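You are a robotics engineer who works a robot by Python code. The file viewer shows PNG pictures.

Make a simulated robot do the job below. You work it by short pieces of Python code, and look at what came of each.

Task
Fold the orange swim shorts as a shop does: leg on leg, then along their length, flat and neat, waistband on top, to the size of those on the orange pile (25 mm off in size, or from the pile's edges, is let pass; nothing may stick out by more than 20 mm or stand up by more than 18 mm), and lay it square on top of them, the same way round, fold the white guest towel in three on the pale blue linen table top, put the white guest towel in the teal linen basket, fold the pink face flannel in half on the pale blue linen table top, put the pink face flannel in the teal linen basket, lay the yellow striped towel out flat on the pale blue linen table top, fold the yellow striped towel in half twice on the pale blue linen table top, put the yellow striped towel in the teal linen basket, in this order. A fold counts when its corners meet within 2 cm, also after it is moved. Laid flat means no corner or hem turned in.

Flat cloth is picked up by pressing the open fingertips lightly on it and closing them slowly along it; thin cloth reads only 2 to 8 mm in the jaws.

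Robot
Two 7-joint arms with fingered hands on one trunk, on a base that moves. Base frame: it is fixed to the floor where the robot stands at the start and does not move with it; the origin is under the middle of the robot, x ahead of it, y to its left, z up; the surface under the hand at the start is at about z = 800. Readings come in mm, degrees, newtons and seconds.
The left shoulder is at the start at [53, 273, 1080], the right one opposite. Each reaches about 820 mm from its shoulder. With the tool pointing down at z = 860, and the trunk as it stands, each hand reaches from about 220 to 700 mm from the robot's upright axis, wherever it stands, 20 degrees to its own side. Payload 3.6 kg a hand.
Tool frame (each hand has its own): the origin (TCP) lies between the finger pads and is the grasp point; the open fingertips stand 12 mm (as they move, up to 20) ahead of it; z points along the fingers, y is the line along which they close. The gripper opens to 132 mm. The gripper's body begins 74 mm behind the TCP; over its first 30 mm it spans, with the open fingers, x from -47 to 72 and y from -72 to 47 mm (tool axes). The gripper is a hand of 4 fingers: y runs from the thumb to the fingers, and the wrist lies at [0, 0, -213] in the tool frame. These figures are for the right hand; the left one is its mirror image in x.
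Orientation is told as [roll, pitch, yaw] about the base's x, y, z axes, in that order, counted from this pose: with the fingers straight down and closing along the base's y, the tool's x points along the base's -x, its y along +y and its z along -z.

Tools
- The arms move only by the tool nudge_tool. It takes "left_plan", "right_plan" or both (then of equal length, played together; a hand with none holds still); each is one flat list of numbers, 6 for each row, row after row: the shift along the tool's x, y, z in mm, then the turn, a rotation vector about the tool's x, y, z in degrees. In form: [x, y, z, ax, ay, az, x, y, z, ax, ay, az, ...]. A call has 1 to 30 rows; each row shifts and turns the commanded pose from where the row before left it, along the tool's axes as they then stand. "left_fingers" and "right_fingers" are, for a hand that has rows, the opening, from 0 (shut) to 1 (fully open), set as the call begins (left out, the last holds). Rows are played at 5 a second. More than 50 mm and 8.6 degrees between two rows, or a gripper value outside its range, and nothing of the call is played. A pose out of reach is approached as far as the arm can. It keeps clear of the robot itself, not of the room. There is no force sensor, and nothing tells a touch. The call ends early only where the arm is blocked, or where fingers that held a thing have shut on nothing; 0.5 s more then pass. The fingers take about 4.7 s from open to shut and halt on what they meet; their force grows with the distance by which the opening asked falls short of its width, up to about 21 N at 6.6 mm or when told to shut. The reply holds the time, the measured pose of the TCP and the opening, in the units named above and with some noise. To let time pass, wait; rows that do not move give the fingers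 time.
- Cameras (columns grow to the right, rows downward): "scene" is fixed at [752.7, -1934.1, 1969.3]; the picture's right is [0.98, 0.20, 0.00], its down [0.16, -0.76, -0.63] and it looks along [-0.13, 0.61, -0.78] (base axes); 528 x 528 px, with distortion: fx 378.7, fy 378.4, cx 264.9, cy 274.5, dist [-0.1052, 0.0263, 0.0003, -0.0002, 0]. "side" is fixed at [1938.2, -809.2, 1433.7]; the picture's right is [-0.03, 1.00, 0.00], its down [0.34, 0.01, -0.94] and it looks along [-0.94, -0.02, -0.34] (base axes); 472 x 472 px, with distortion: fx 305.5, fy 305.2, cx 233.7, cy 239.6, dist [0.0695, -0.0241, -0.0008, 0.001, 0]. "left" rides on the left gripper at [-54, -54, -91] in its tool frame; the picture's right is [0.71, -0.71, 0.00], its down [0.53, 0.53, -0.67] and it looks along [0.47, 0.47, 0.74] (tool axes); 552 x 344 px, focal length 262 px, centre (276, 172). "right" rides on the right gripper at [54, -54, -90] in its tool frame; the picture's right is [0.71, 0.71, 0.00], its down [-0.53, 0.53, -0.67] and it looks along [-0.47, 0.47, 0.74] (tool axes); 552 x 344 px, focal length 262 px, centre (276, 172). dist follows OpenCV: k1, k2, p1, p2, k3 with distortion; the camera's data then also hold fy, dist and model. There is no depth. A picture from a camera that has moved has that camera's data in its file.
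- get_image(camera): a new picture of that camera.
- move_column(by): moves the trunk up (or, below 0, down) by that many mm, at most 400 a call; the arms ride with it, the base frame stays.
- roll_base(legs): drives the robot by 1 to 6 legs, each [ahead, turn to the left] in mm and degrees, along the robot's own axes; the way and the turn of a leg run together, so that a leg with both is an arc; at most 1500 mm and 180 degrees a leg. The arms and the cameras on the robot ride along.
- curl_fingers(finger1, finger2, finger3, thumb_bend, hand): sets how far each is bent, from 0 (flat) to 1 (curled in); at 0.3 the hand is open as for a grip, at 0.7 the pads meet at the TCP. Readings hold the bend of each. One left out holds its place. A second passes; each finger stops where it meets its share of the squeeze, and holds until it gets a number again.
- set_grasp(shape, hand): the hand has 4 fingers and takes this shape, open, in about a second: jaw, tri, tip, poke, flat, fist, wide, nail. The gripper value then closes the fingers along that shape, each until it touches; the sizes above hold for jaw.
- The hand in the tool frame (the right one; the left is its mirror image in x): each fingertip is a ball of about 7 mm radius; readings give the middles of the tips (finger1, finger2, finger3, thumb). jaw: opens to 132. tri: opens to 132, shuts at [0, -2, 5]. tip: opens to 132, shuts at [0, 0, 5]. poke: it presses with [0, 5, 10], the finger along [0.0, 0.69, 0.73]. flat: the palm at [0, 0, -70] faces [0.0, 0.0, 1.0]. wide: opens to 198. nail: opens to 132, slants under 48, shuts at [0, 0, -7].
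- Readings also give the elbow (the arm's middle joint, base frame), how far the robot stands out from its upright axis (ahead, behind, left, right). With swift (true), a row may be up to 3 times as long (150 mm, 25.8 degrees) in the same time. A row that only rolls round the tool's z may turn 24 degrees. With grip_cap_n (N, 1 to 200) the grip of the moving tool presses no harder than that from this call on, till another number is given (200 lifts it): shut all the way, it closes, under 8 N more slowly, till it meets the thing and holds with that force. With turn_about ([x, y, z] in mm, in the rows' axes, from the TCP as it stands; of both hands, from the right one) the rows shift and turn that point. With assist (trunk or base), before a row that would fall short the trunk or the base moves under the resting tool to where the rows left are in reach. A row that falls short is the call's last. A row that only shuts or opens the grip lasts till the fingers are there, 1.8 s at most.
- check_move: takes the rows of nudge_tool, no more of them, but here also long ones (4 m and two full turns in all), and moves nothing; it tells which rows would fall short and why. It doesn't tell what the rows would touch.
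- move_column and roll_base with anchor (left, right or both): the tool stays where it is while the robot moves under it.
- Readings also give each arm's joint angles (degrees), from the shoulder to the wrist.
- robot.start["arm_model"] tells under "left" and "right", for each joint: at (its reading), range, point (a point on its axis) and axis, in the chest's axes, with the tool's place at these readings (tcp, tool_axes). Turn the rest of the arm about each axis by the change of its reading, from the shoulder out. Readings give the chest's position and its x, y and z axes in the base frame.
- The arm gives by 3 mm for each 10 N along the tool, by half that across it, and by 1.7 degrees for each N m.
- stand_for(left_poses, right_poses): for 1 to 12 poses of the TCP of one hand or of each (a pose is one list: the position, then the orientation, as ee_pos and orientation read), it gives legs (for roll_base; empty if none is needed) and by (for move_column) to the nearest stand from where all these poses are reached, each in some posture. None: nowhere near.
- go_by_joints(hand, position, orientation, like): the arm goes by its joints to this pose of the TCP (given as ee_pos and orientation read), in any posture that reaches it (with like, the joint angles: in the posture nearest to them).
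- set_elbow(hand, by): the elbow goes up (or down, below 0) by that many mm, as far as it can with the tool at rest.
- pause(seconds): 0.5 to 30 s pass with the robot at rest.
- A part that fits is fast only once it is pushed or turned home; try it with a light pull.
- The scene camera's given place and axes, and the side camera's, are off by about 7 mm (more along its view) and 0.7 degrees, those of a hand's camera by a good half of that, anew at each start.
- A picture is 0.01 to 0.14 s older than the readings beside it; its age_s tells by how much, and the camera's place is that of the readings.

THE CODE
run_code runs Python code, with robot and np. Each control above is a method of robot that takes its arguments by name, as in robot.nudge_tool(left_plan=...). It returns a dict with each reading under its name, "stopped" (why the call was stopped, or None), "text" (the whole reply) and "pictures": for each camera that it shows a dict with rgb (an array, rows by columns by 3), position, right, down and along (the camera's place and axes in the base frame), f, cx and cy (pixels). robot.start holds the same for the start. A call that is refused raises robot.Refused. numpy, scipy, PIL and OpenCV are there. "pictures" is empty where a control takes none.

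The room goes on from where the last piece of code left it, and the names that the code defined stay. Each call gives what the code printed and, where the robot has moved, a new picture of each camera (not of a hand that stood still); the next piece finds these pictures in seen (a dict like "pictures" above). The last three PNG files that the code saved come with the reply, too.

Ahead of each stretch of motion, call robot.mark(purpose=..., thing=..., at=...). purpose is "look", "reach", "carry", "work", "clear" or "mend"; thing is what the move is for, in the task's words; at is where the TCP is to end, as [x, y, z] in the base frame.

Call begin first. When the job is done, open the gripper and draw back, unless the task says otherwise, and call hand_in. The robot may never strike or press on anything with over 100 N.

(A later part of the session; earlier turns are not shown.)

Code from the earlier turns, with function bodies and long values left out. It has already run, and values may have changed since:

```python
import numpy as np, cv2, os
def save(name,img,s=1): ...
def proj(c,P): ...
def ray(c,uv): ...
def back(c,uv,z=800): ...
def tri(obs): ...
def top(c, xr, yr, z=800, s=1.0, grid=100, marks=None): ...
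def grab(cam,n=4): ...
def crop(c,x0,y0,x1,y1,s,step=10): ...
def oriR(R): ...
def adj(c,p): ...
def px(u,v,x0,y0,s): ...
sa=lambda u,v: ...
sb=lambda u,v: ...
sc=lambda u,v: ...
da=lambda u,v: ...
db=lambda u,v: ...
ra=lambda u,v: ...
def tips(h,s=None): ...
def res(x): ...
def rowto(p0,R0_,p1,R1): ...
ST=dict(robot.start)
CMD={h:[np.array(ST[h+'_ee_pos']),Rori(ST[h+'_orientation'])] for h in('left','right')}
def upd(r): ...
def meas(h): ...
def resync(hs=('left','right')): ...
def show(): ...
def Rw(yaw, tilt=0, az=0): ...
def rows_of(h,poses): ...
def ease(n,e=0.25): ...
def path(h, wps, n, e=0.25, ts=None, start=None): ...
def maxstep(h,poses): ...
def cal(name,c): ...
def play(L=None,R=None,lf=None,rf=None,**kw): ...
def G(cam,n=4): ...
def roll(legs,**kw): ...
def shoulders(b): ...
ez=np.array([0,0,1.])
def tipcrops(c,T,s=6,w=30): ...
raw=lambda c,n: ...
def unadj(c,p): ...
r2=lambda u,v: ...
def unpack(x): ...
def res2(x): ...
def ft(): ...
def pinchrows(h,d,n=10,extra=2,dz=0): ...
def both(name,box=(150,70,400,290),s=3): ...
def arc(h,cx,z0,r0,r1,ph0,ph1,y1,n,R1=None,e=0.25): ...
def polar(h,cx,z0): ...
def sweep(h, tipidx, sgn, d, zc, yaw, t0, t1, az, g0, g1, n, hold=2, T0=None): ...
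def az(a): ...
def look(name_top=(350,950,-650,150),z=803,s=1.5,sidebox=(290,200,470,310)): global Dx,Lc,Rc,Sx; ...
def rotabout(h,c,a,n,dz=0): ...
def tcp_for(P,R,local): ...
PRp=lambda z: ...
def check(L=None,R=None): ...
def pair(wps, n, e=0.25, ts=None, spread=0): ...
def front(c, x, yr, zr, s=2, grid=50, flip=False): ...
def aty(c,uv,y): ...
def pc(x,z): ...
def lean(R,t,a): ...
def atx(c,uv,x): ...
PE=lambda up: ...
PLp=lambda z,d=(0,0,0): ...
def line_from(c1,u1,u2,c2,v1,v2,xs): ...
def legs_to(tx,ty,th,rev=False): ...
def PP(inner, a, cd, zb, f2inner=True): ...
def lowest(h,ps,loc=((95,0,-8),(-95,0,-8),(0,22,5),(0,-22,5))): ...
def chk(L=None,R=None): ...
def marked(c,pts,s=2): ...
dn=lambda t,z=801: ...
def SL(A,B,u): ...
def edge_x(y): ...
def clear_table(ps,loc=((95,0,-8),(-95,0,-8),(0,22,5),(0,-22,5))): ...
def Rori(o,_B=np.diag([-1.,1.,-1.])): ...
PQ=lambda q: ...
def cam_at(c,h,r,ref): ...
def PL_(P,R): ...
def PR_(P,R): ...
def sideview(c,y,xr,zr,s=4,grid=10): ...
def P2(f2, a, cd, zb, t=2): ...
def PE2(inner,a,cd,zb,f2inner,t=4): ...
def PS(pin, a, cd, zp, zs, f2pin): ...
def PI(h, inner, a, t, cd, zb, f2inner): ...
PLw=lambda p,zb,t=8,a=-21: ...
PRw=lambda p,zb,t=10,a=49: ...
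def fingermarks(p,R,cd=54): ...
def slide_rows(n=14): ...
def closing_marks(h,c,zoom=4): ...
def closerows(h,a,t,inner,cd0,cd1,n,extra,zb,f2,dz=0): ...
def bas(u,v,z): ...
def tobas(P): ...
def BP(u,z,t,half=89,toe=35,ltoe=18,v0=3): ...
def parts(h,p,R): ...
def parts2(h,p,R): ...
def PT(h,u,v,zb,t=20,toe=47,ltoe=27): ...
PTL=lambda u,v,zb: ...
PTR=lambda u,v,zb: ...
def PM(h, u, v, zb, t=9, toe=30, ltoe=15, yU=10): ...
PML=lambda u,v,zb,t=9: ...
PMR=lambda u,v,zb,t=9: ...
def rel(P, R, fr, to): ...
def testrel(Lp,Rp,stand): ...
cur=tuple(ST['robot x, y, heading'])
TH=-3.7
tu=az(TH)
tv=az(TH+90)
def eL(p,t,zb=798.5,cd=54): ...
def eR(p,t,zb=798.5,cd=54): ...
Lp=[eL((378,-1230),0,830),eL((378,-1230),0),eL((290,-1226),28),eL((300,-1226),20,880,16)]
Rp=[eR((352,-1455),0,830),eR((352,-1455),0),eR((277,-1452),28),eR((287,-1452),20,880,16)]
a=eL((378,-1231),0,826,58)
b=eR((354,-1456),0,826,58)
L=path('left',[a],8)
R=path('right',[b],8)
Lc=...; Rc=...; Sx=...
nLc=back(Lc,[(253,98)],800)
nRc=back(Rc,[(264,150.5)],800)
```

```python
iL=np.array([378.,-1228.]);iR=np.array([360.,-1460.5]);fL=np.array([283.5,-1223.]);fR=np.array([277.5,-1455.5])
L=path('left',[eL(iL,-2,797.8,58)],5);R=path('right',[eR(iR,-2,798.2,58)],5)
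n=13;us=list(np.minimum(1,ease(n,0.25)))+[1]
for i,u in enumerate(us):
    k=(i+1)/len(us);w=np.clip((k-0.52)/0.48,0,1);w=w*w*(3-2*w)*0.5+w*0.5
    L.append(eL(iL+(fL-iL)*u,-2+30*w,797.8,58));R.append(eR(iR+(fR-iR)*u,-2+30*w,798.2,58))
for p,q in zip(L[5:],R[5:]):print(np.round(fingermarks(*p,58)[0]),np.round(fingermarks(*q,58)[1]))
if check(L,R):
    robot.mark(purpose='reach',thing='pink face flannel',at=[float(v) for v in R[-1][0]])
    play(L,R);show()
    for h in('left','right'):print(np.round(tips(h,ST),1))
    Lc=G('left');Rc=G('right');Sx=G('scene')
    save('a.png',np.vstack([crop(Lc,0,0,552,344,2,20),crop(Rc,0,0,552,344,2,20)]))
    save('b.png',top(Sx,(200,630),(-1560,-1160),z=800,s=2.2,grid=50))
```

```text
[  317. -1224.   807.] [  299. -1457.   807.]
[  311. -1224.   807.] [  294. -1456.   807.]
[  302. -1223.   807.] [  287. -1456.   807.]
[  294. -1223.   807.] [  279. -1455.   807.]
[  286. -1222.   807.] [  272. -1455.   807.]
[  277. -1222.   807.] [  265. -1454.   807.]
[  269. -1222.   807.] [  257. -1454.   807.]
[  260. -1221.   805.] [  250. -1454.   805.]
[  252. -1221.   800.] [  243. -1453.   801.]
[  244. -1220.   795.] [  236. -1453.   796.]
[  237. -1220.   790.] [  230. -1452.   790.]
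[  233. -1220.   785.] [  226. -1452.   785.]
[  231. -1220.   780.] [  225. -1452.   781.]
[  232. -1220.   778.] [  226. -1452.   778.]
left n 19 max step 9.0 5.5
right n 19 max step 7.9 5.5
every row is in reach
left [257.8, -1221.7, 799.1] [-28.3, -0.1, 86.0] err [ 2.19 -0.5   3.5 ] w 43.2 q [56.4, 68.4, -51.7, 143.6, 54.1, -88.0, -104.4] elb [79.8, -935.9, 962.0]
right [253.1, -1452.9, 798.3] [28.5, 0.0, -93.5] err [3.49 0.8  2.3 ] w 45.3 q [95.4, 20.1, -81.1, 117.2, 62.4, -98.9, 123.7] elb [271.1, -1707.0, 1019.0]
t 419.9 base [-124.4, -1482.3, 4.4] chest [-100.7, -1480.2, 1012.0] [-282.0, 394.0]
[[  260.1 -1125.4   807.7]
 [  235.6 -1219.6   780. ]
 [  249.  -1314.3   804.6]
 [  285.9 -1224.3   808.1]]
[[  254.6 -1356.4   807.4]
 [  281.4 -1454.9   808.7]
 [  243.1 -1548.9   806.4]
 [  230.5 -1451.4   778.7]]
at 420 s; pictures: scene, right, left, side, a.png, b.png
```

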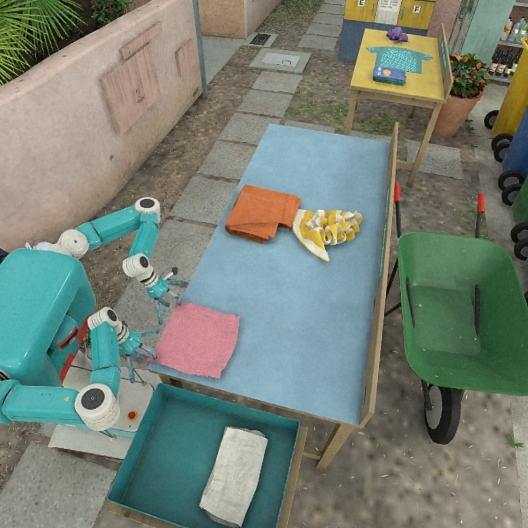

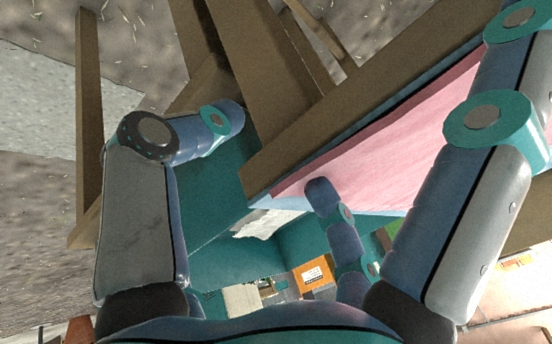

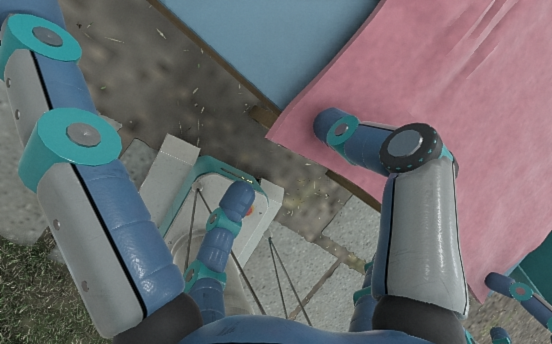

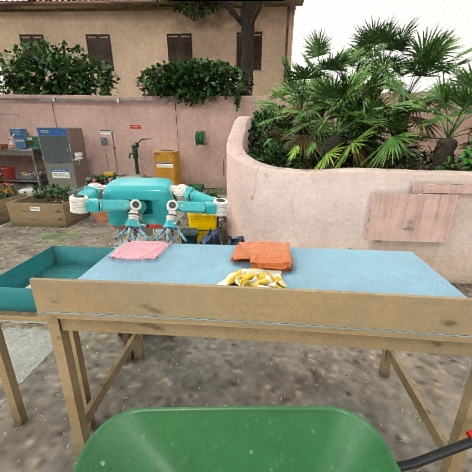

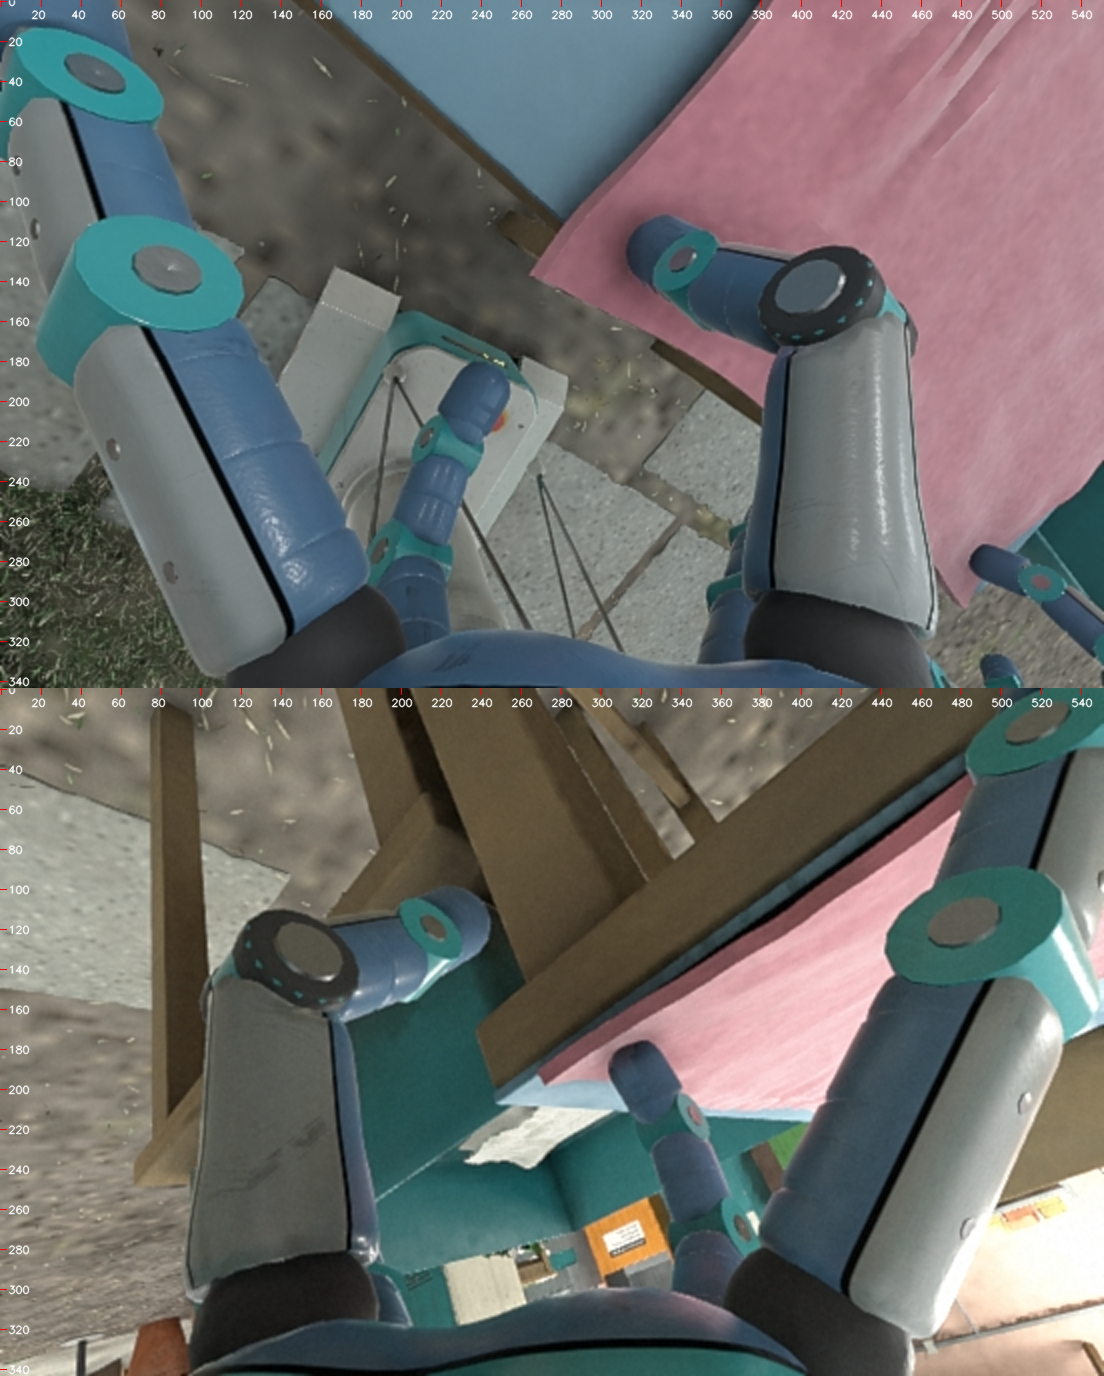

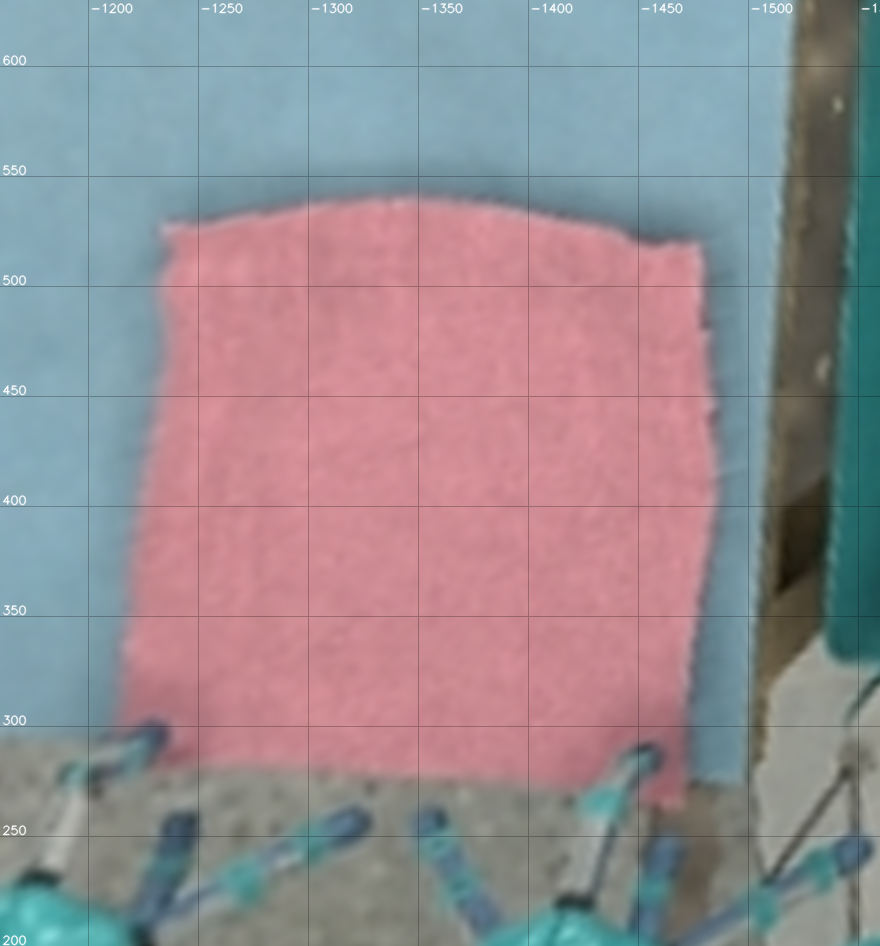

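```python
print('L edge',np.round(back(Lc,[(280,110),(156,1)],797.5),1),'hem',np.round(back(Lc,[(265,137),(325,171),(378,205)],800.5),1))
print('R table corner',np.round(back(Rc,[(248,207)],797.5),1),'hem',np.round(back(Rc,[(272,197),(320,170)],801),1))
save('a.png',closing_marks('right',Rc));save('b.png',closing_marks('left',Lc))
```

```text
L edge [[  280.6 -1205.8   797.5]
 [  283.7 -1149.6   797.5]] hem [[  267.7 -1205.9   800.5]
 [  270.6 -1241.2   800.5]
 [  272.2 -1284.3   800.5]]
R table corner [  270.4 -1495.7   797.5] hem [[  271.3 -1477.    801. ]
 [  279.  -1447.9   801. ]]
at 420 s; pictures: a.png, b.png
```

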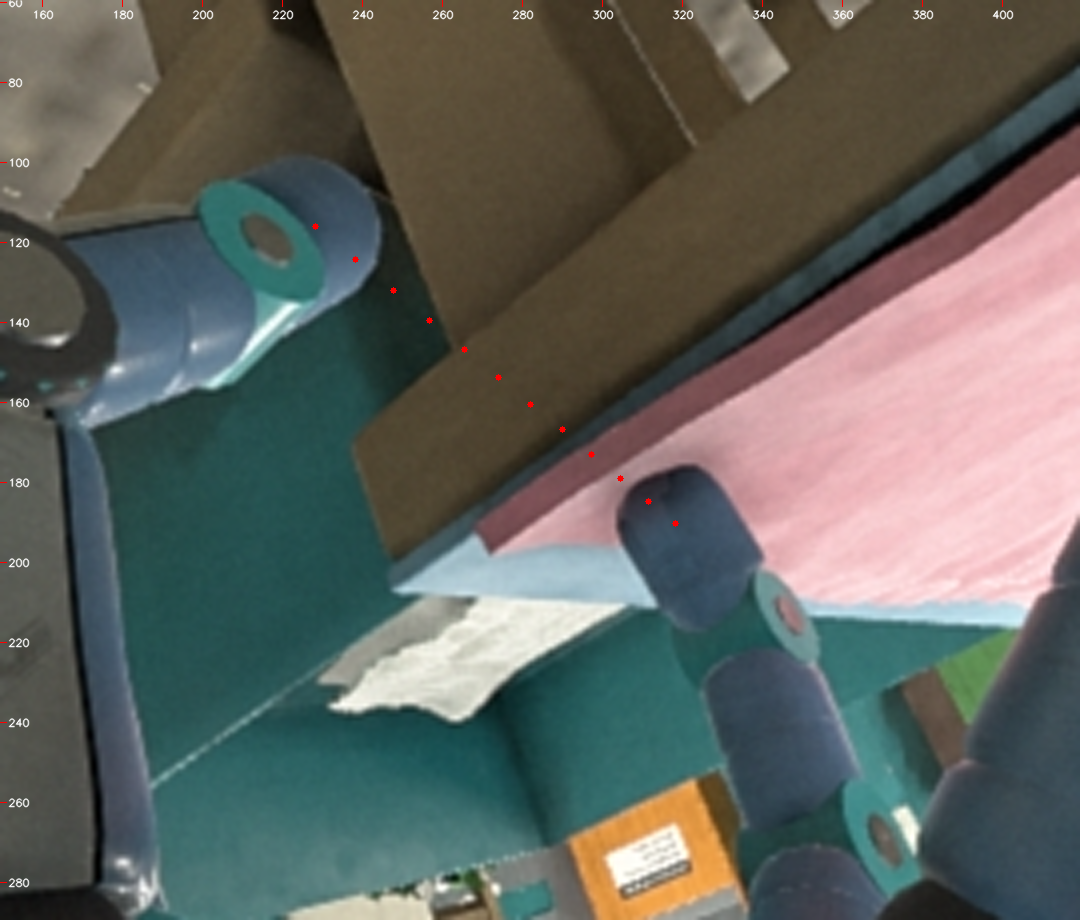

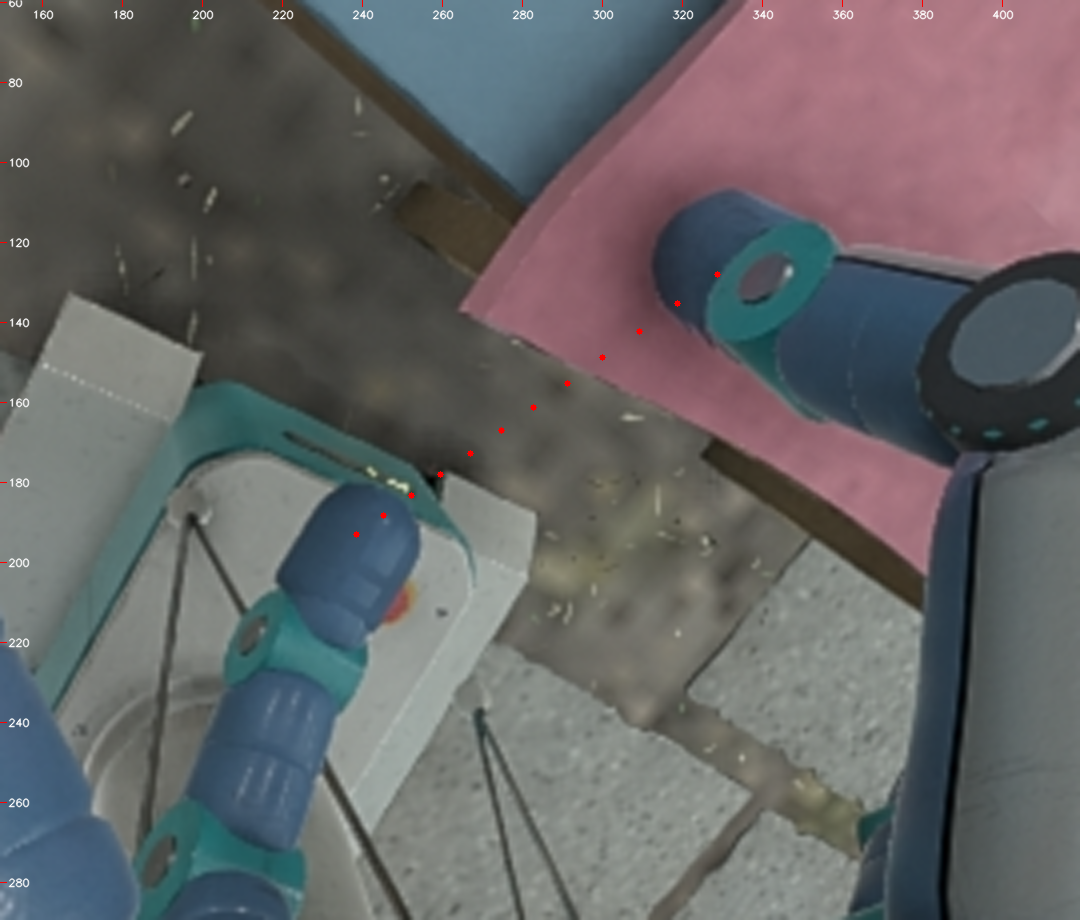

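```python
L=[];R=[]
for dx,dz in ((0,3),(1,7),(6,8),(10,6),(10.5,1.5),(10,0),(7,0),(3,0),(0,0),(-0.5,0)):
    L.append(eL(fL+tu[:2]*dx,28,798.3+dz,58));R.append(eR(fR+tu[:2]*(dx-(2 if len(L)>7 else 0)),28,798.7+dz,58))
play(L,R);show()
for h in('left','right'):print(np.round(tips(h,ST),1))
Lc=G('left');Rc=G('right');Sx=G('scene')
save('a.png',np.hstack([closing_marks('left',Lc,3),closing_marks('right',Rc,3)]))
save('b.png',top(Sx,(200,630),(-1560,-1160),z=800,s=2.2,grid=50))
```

```text
left [257.6, -1221.5, 798.8] [-28.2, -0.1, 86.1] err [ 2.49 -0.34  2.7 ] w 43.5 q [55.8, 68.0, -50.4, 143.7, 54.4, -89.0, -104.8] elb [80.0, -937.0, 957.1]
right [250.3, -1453.4, 798.1] [28.3, 0.0, -93.5] err [3.19 0.13 1.6 ] w 45.1 q [95.3, 20.0, -80.5, 117.7, 62.7, -99.6, 123.9] elb [270.9, -1706.9, 1017.0]
t 422.4 base [-124.4, -1482.3, 4.4] chest [-100.6, -1480.3, 1010.3] [-282.0, 394.0]
[[  259.8 -1125.2   807.4]
 [  235.3 -1219.4   779.8]
 [  248.4 -1315.6   804.4]
 [  286.6 -1223.5   807.6]]
[[  251.8 -1356.9   807.2]
 [  281.8 -1455.2   807.8]
 [  240.3 -1549.4   806.2]
 [  227.7 -1451.9   778.6]]
at 422 s; pictures: scene, side, a.png, b.png
```

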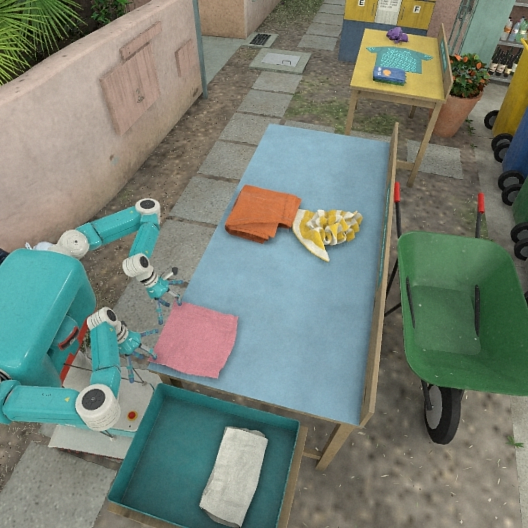

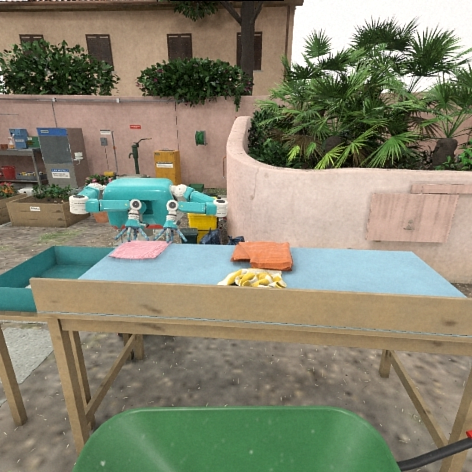

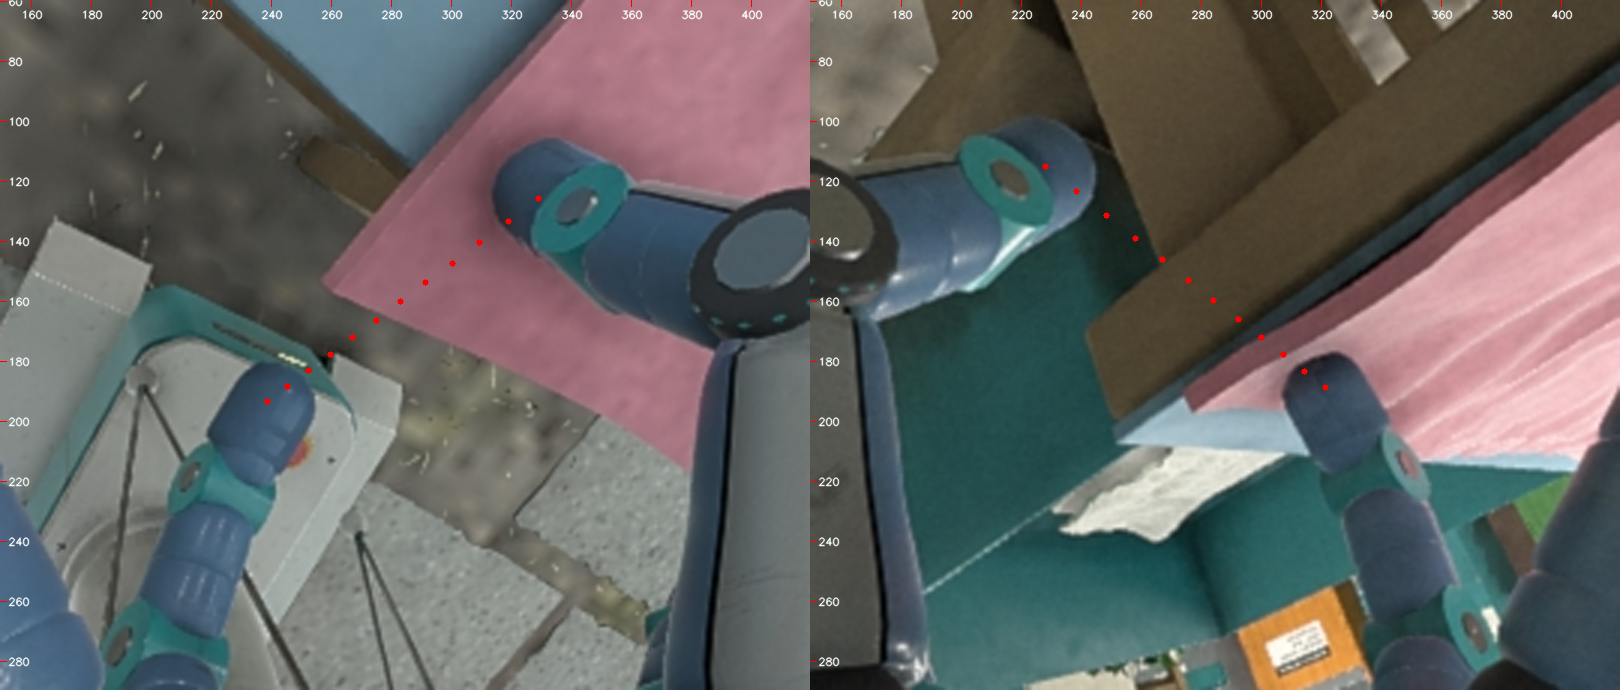

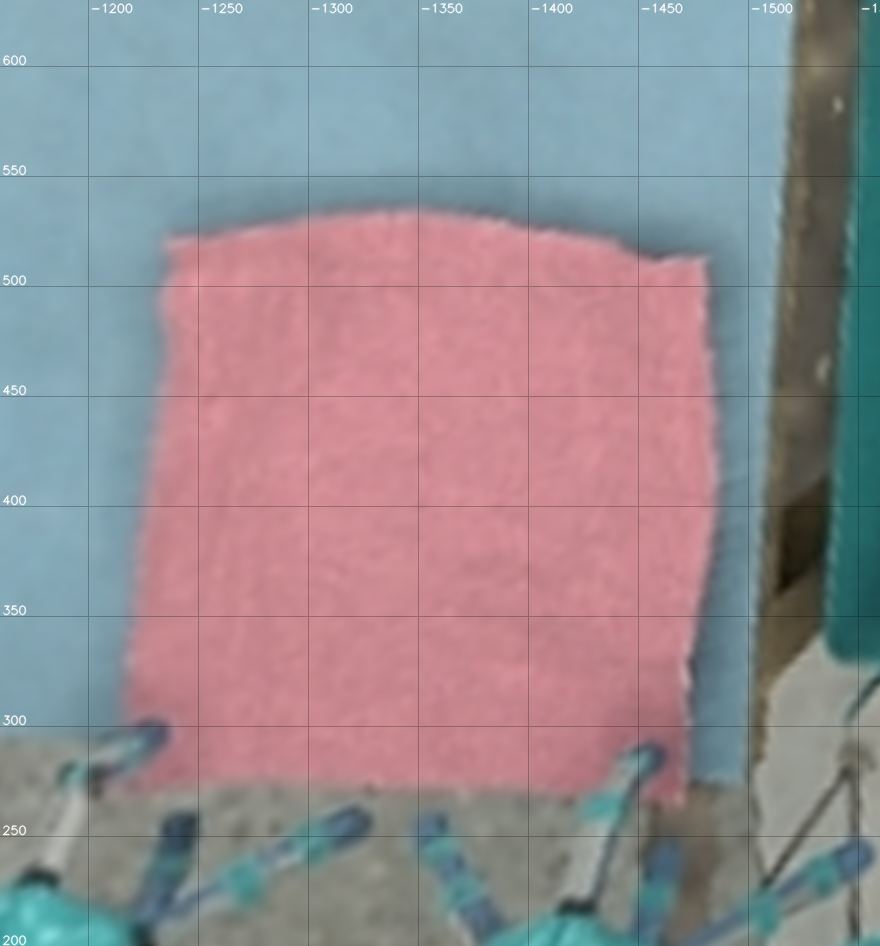

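```python
L2=closerows('left',TH,28,fL-tu[:2]*0.5,58,16,7,3,798.5,False,dz=4);R2=closerows('right',TH,28,fR-tu[:2]*1.5,58,16,7,3,799,True,dz=4)
play(L2,R2,lf=0,rf=0);show()
for h in('left','right'):print(np.round(tips(h,ST),1),ST[h+'_fingertips'])
Lc=G('left');Rc=G('right')
save('a.png',np.hstack([crop(Lc,170,80,370,240,4,10),crop(Rc,190,90,390,250,4,10)]))
```

```text
left [273.0, -1221.9, 810.7] [-27.7, 0.2, 86.1] err [-0.61  0.46  0.54] w 11.7 q [58.2, 67.6, -49.2, 140.5, 57.9, -88.7, -106.9] elb [86.9, -940.1, 964.1]
right [268.7, -1454.0, 810.3] [27.9, -0.1, -93.5] err [ 2.09  0.8  -0.36] w 14.7 q [95.9, 22.0, -78.9, 115.5, 64.1, -98.6, 119.8] elb [271.8, -1716.0, 1023.8]
t 424.9 base [-124.4, -1482.3, 4.4] chest [-100.9, -1480.1, 1010.3] [-282.0, 394.0]
[[  277.1 -1130.3   814.2]
 [  277.  -1222.7   805.1]
 [  265.  -1311.2   814.7]
 [  291.2 -1223.6   816.9]] [[-91.7, 0.1, -4.4], [0.5, -1.0, 6.9], [89.7, 0.0, -4.2], [0.5, -19.1, 3.0]]
[[  272.3 -1364.1   814. ]
 [  287.3 -1455.1   817.9]
 [  261.6 -1543.8   813.2]
 [  272.6 -1454.    810.2]] [[89.9, 0.1, -4.3], [0.0, 20.0, 2.0], [-90.1, -0.1, -3.2], [0.2, 3.4, 1.9]]
at 425 s; pictures: scene, right, left, side, a.png
```

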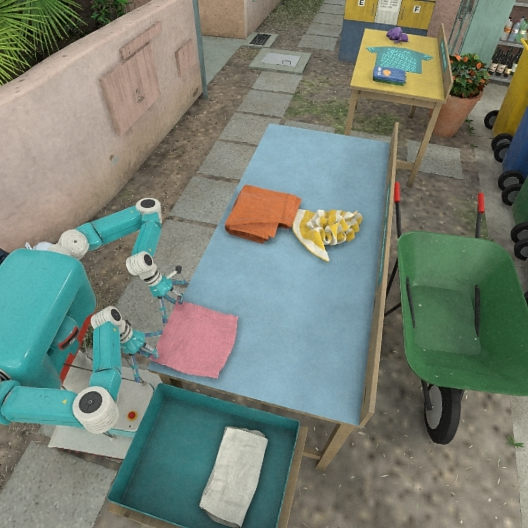

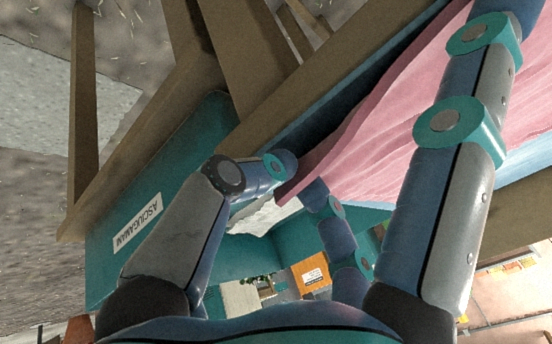

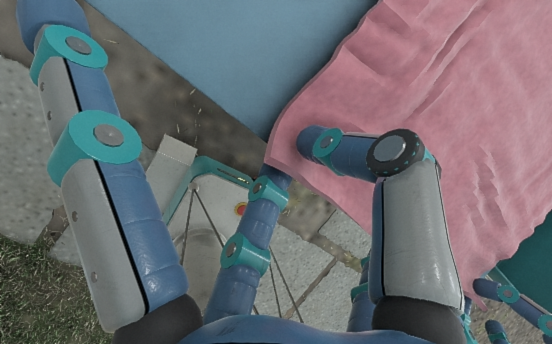

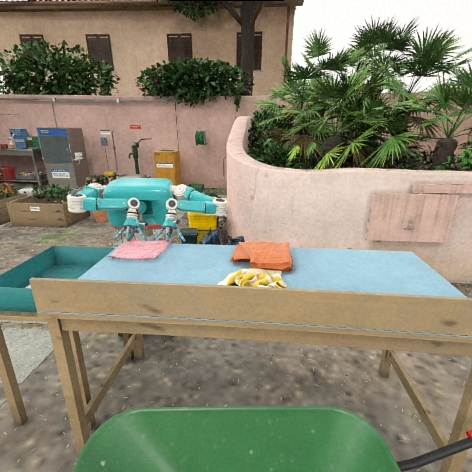

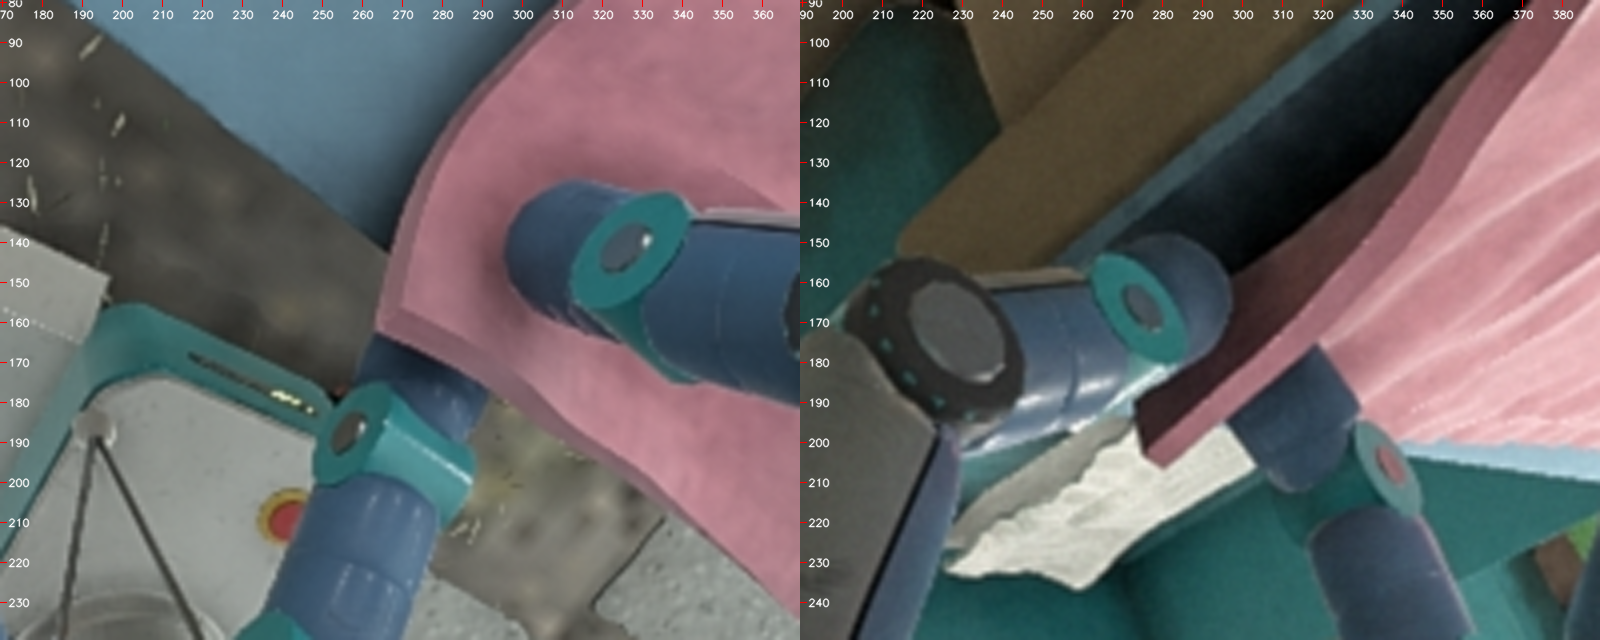

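```python
def pin(h):
    F=np.array(ST[h+'_fingertips']);return (F[1]+F[3])/2
kL=pin('left');kR=pin('right')
def PH(h,P,t,a=TH):
    R=lean(Rw(a+90 if h=='left' else a-90),t,a);return (tcp_for(P,R,kL if h=='left' else kR),R)
qL=CMD['left'][0]+CMD['left'][1]@kL;qR=CMD['right'][0]+CMD['right'][1]@kR;print(qL,qR)
L=path('left',[PH('left',qL+tu*8+ez*32-tv*1,22),PH('left',qL+tu*48+ez*66-tv*4,8)],9)
R=path('right',[PH('right',qR+tu*8+ez*32+tv*0,22),PH('right',qR+tu*48+ez*66-tv*1,8)],9)
if check(L,R):
    robot.mark(purpose='work',thing='pink face flannel',at=[495,-1470,820])
    play(L,R);show()
    Lc=G('left');Rc=G('right');Sx=G('scene')
    save('a.png',np.vstack([crop(Lc,0,0,552,344,2,20),crop(Rc,0,0,552,344,2,20)]))
    save('b.png',top(Sx,(200,630),(-1560,-1160),z=800,s=2.2,grid=50))
```

```text
[  284.75 -1223.58   810.51] [  277.84 -1455.42   814.43]
left n 9 max step 13.1 2.7
right n 9 max step 13.1 2.7
every row is in reach
left [323.7, -1228.6, 880.0] [-8.1, 0.0, 86.3] err [ 1.89  0.89 -0.01] w 8.5 q [76.9, 59.4, -49.1, 113.0, 86.5, -100.9, -120.2] elb [148.9, -987.1, 1010.9]
right [316.4, -1458.1, 879.8] [7.8, 0.2, -93.5] err [ 2.56  0.75 -0.93] w 9.2 q [97.4, 27.7, -65.6, 96.4, 86.8, -98.0, 95.8] elb [273.0, -1743.0, 1048.0]
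t 427.8 base [-124.4, -1482.3, 4.4] chest [-99.7, -1479.9, 1010.1] [-282.0, 394.0]
at 428 s; pictures: scene, right, left, side, a.png, b.png
```

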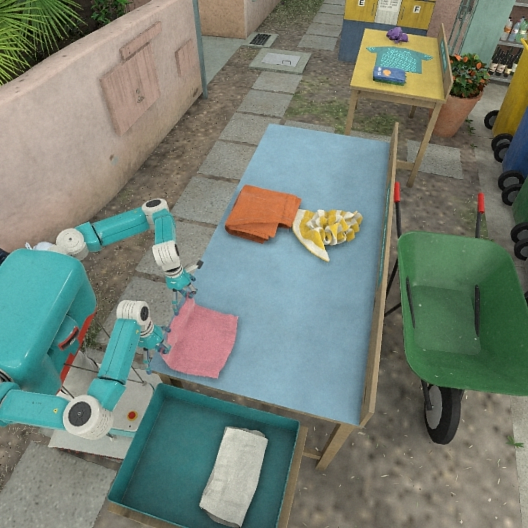

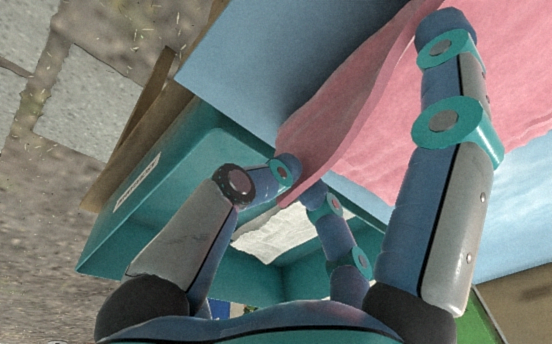

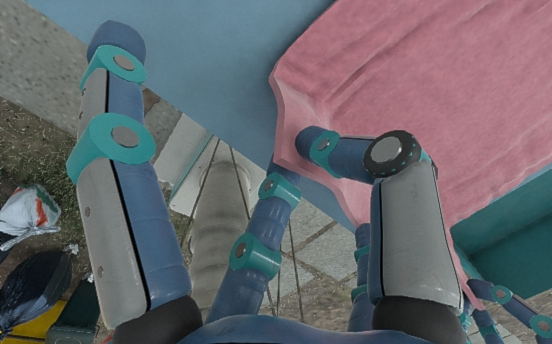

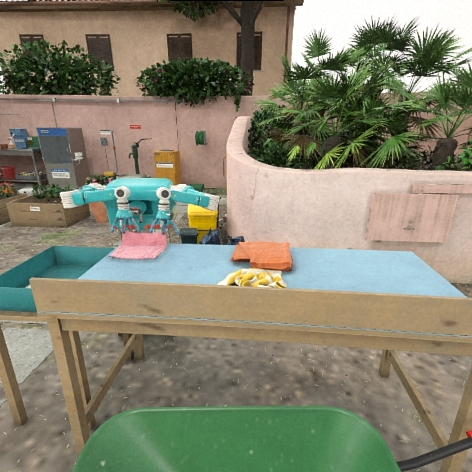

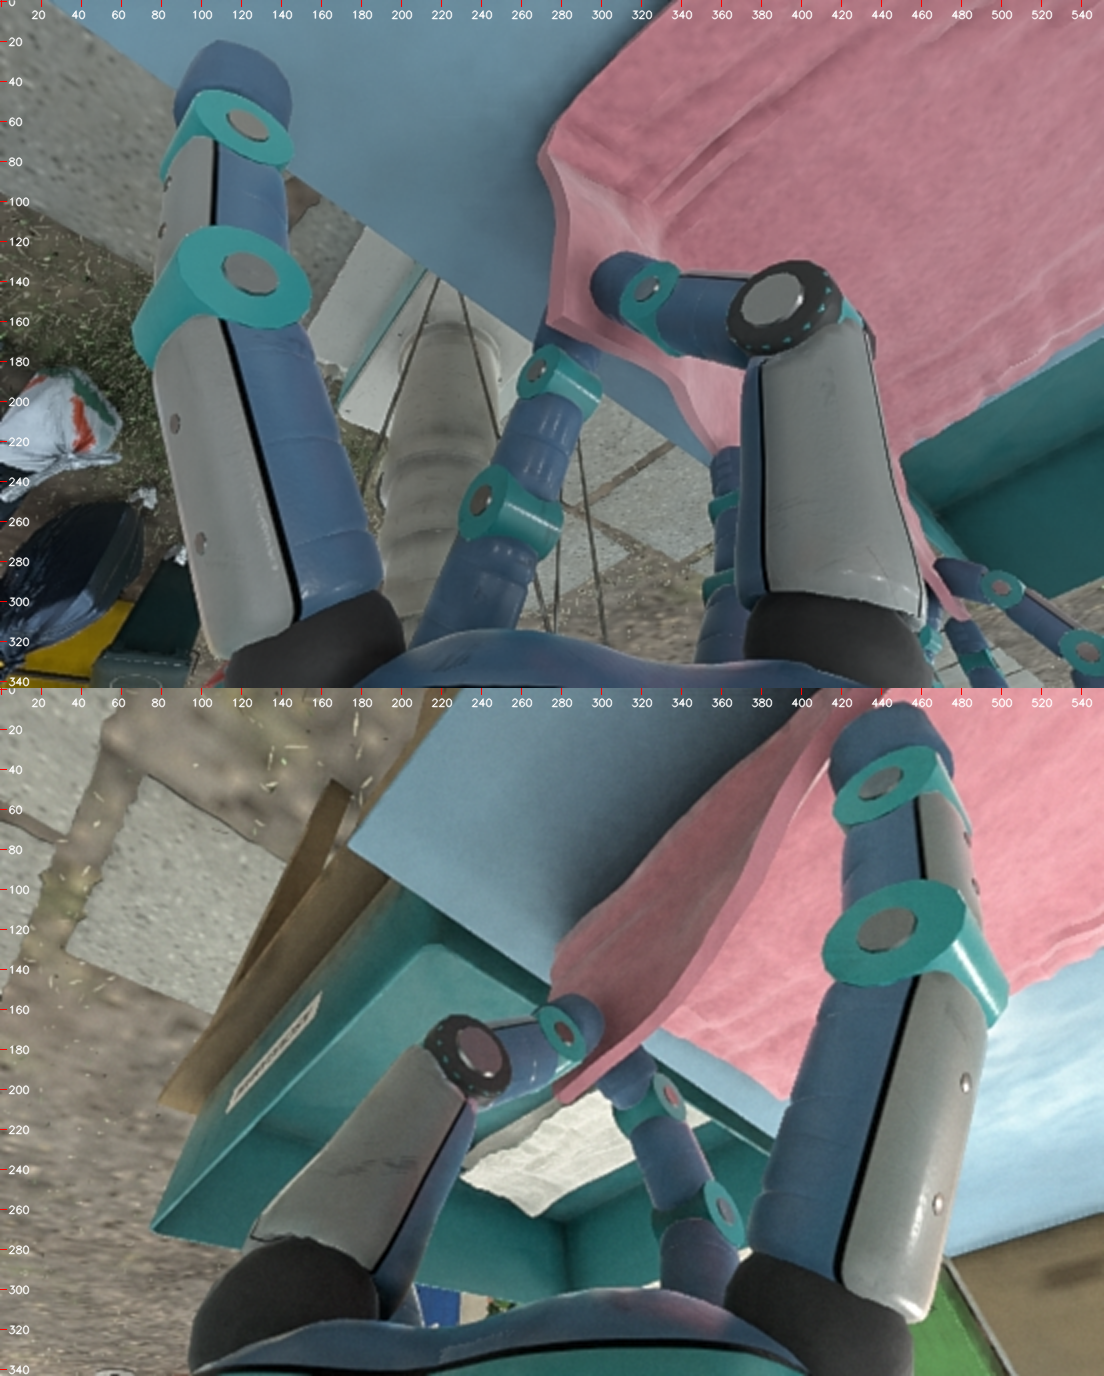

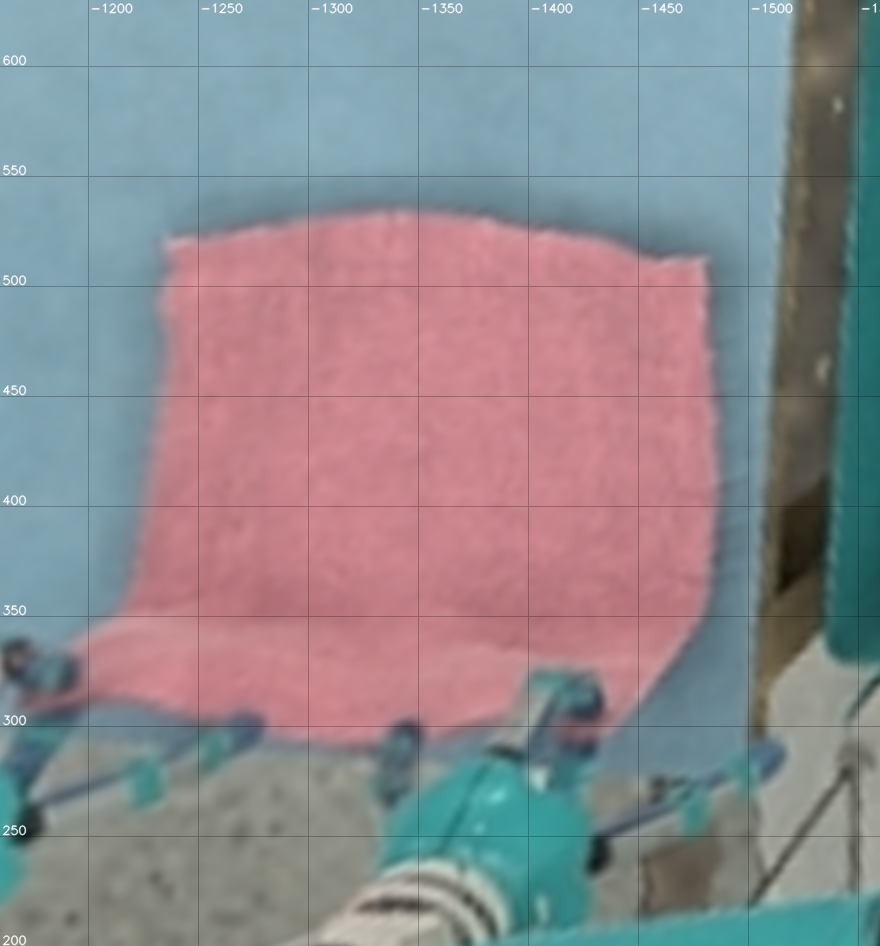

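```python
roll([[106,-2.5]]);show()
for h in('left','right'):print(np.round(tips(h,ST),1),ST[h+'_fingertips'])
Lc=G('left');Rc=G('right');Sx=G('scene')
save('a.png',np.vstack([crop(Lc,0,0,552,344,2,20),crop(Rc,0,0,552,344,2,20)]))
save('b.png',top(Sx,(200,630),(-1560,-1160),z=800,s=2.2,grid=50))
```

```text
left [442.7, -1239.9, 878.8] [-7.9, -0.2, 83.4] err [0. 0. 0.] w 8.6 q [77.2, 62.0, -47.0, 119.8, 88.7, -101.9, -115.5] elb [272.0, -981.0, 1020.1]
right [424.8, -1470.4, 879.5] [7.9, 0.2, -96.4] err [0. 0. 0.] w 9.2 q [98.9, 28.6, -64.4, 102.7, 87.7, -99.4, 101.7] elb [365.2, -1755.1, 1058.1]
t 429.6 base [-18.2, -1470.4, 1.2] chest [37.5, -1470.5, 1006.7] [-282.0, 394.0]
[[  451.8 -1165.7   874.7]
 [  449.9 -1241.1   875.3]
 [  434.1 -1315.    874.8]
 [  461.8 -1242.6   878.5]] [[-74.7, 0.1, 4.4], [0.4, -6.7, 4.5], [75.6, 0.4, 3.7], [0.5, -19.1, 3.0]]
[[  434.1 -1395.2   875.6]
 [  443.  -1473.1   879.1]
 [  416.6 -1546.1   875.1]
 [  432.  -1471.    879.5]] [[75.8, 0.3, 4.2], [-0.7, 18.2, 2.9], [-76.2, -0.3, 4.1], [0.2, 7.2, 1.0]]
at 430 s; pictures: scene, right, left, side, a.png, b.png
```

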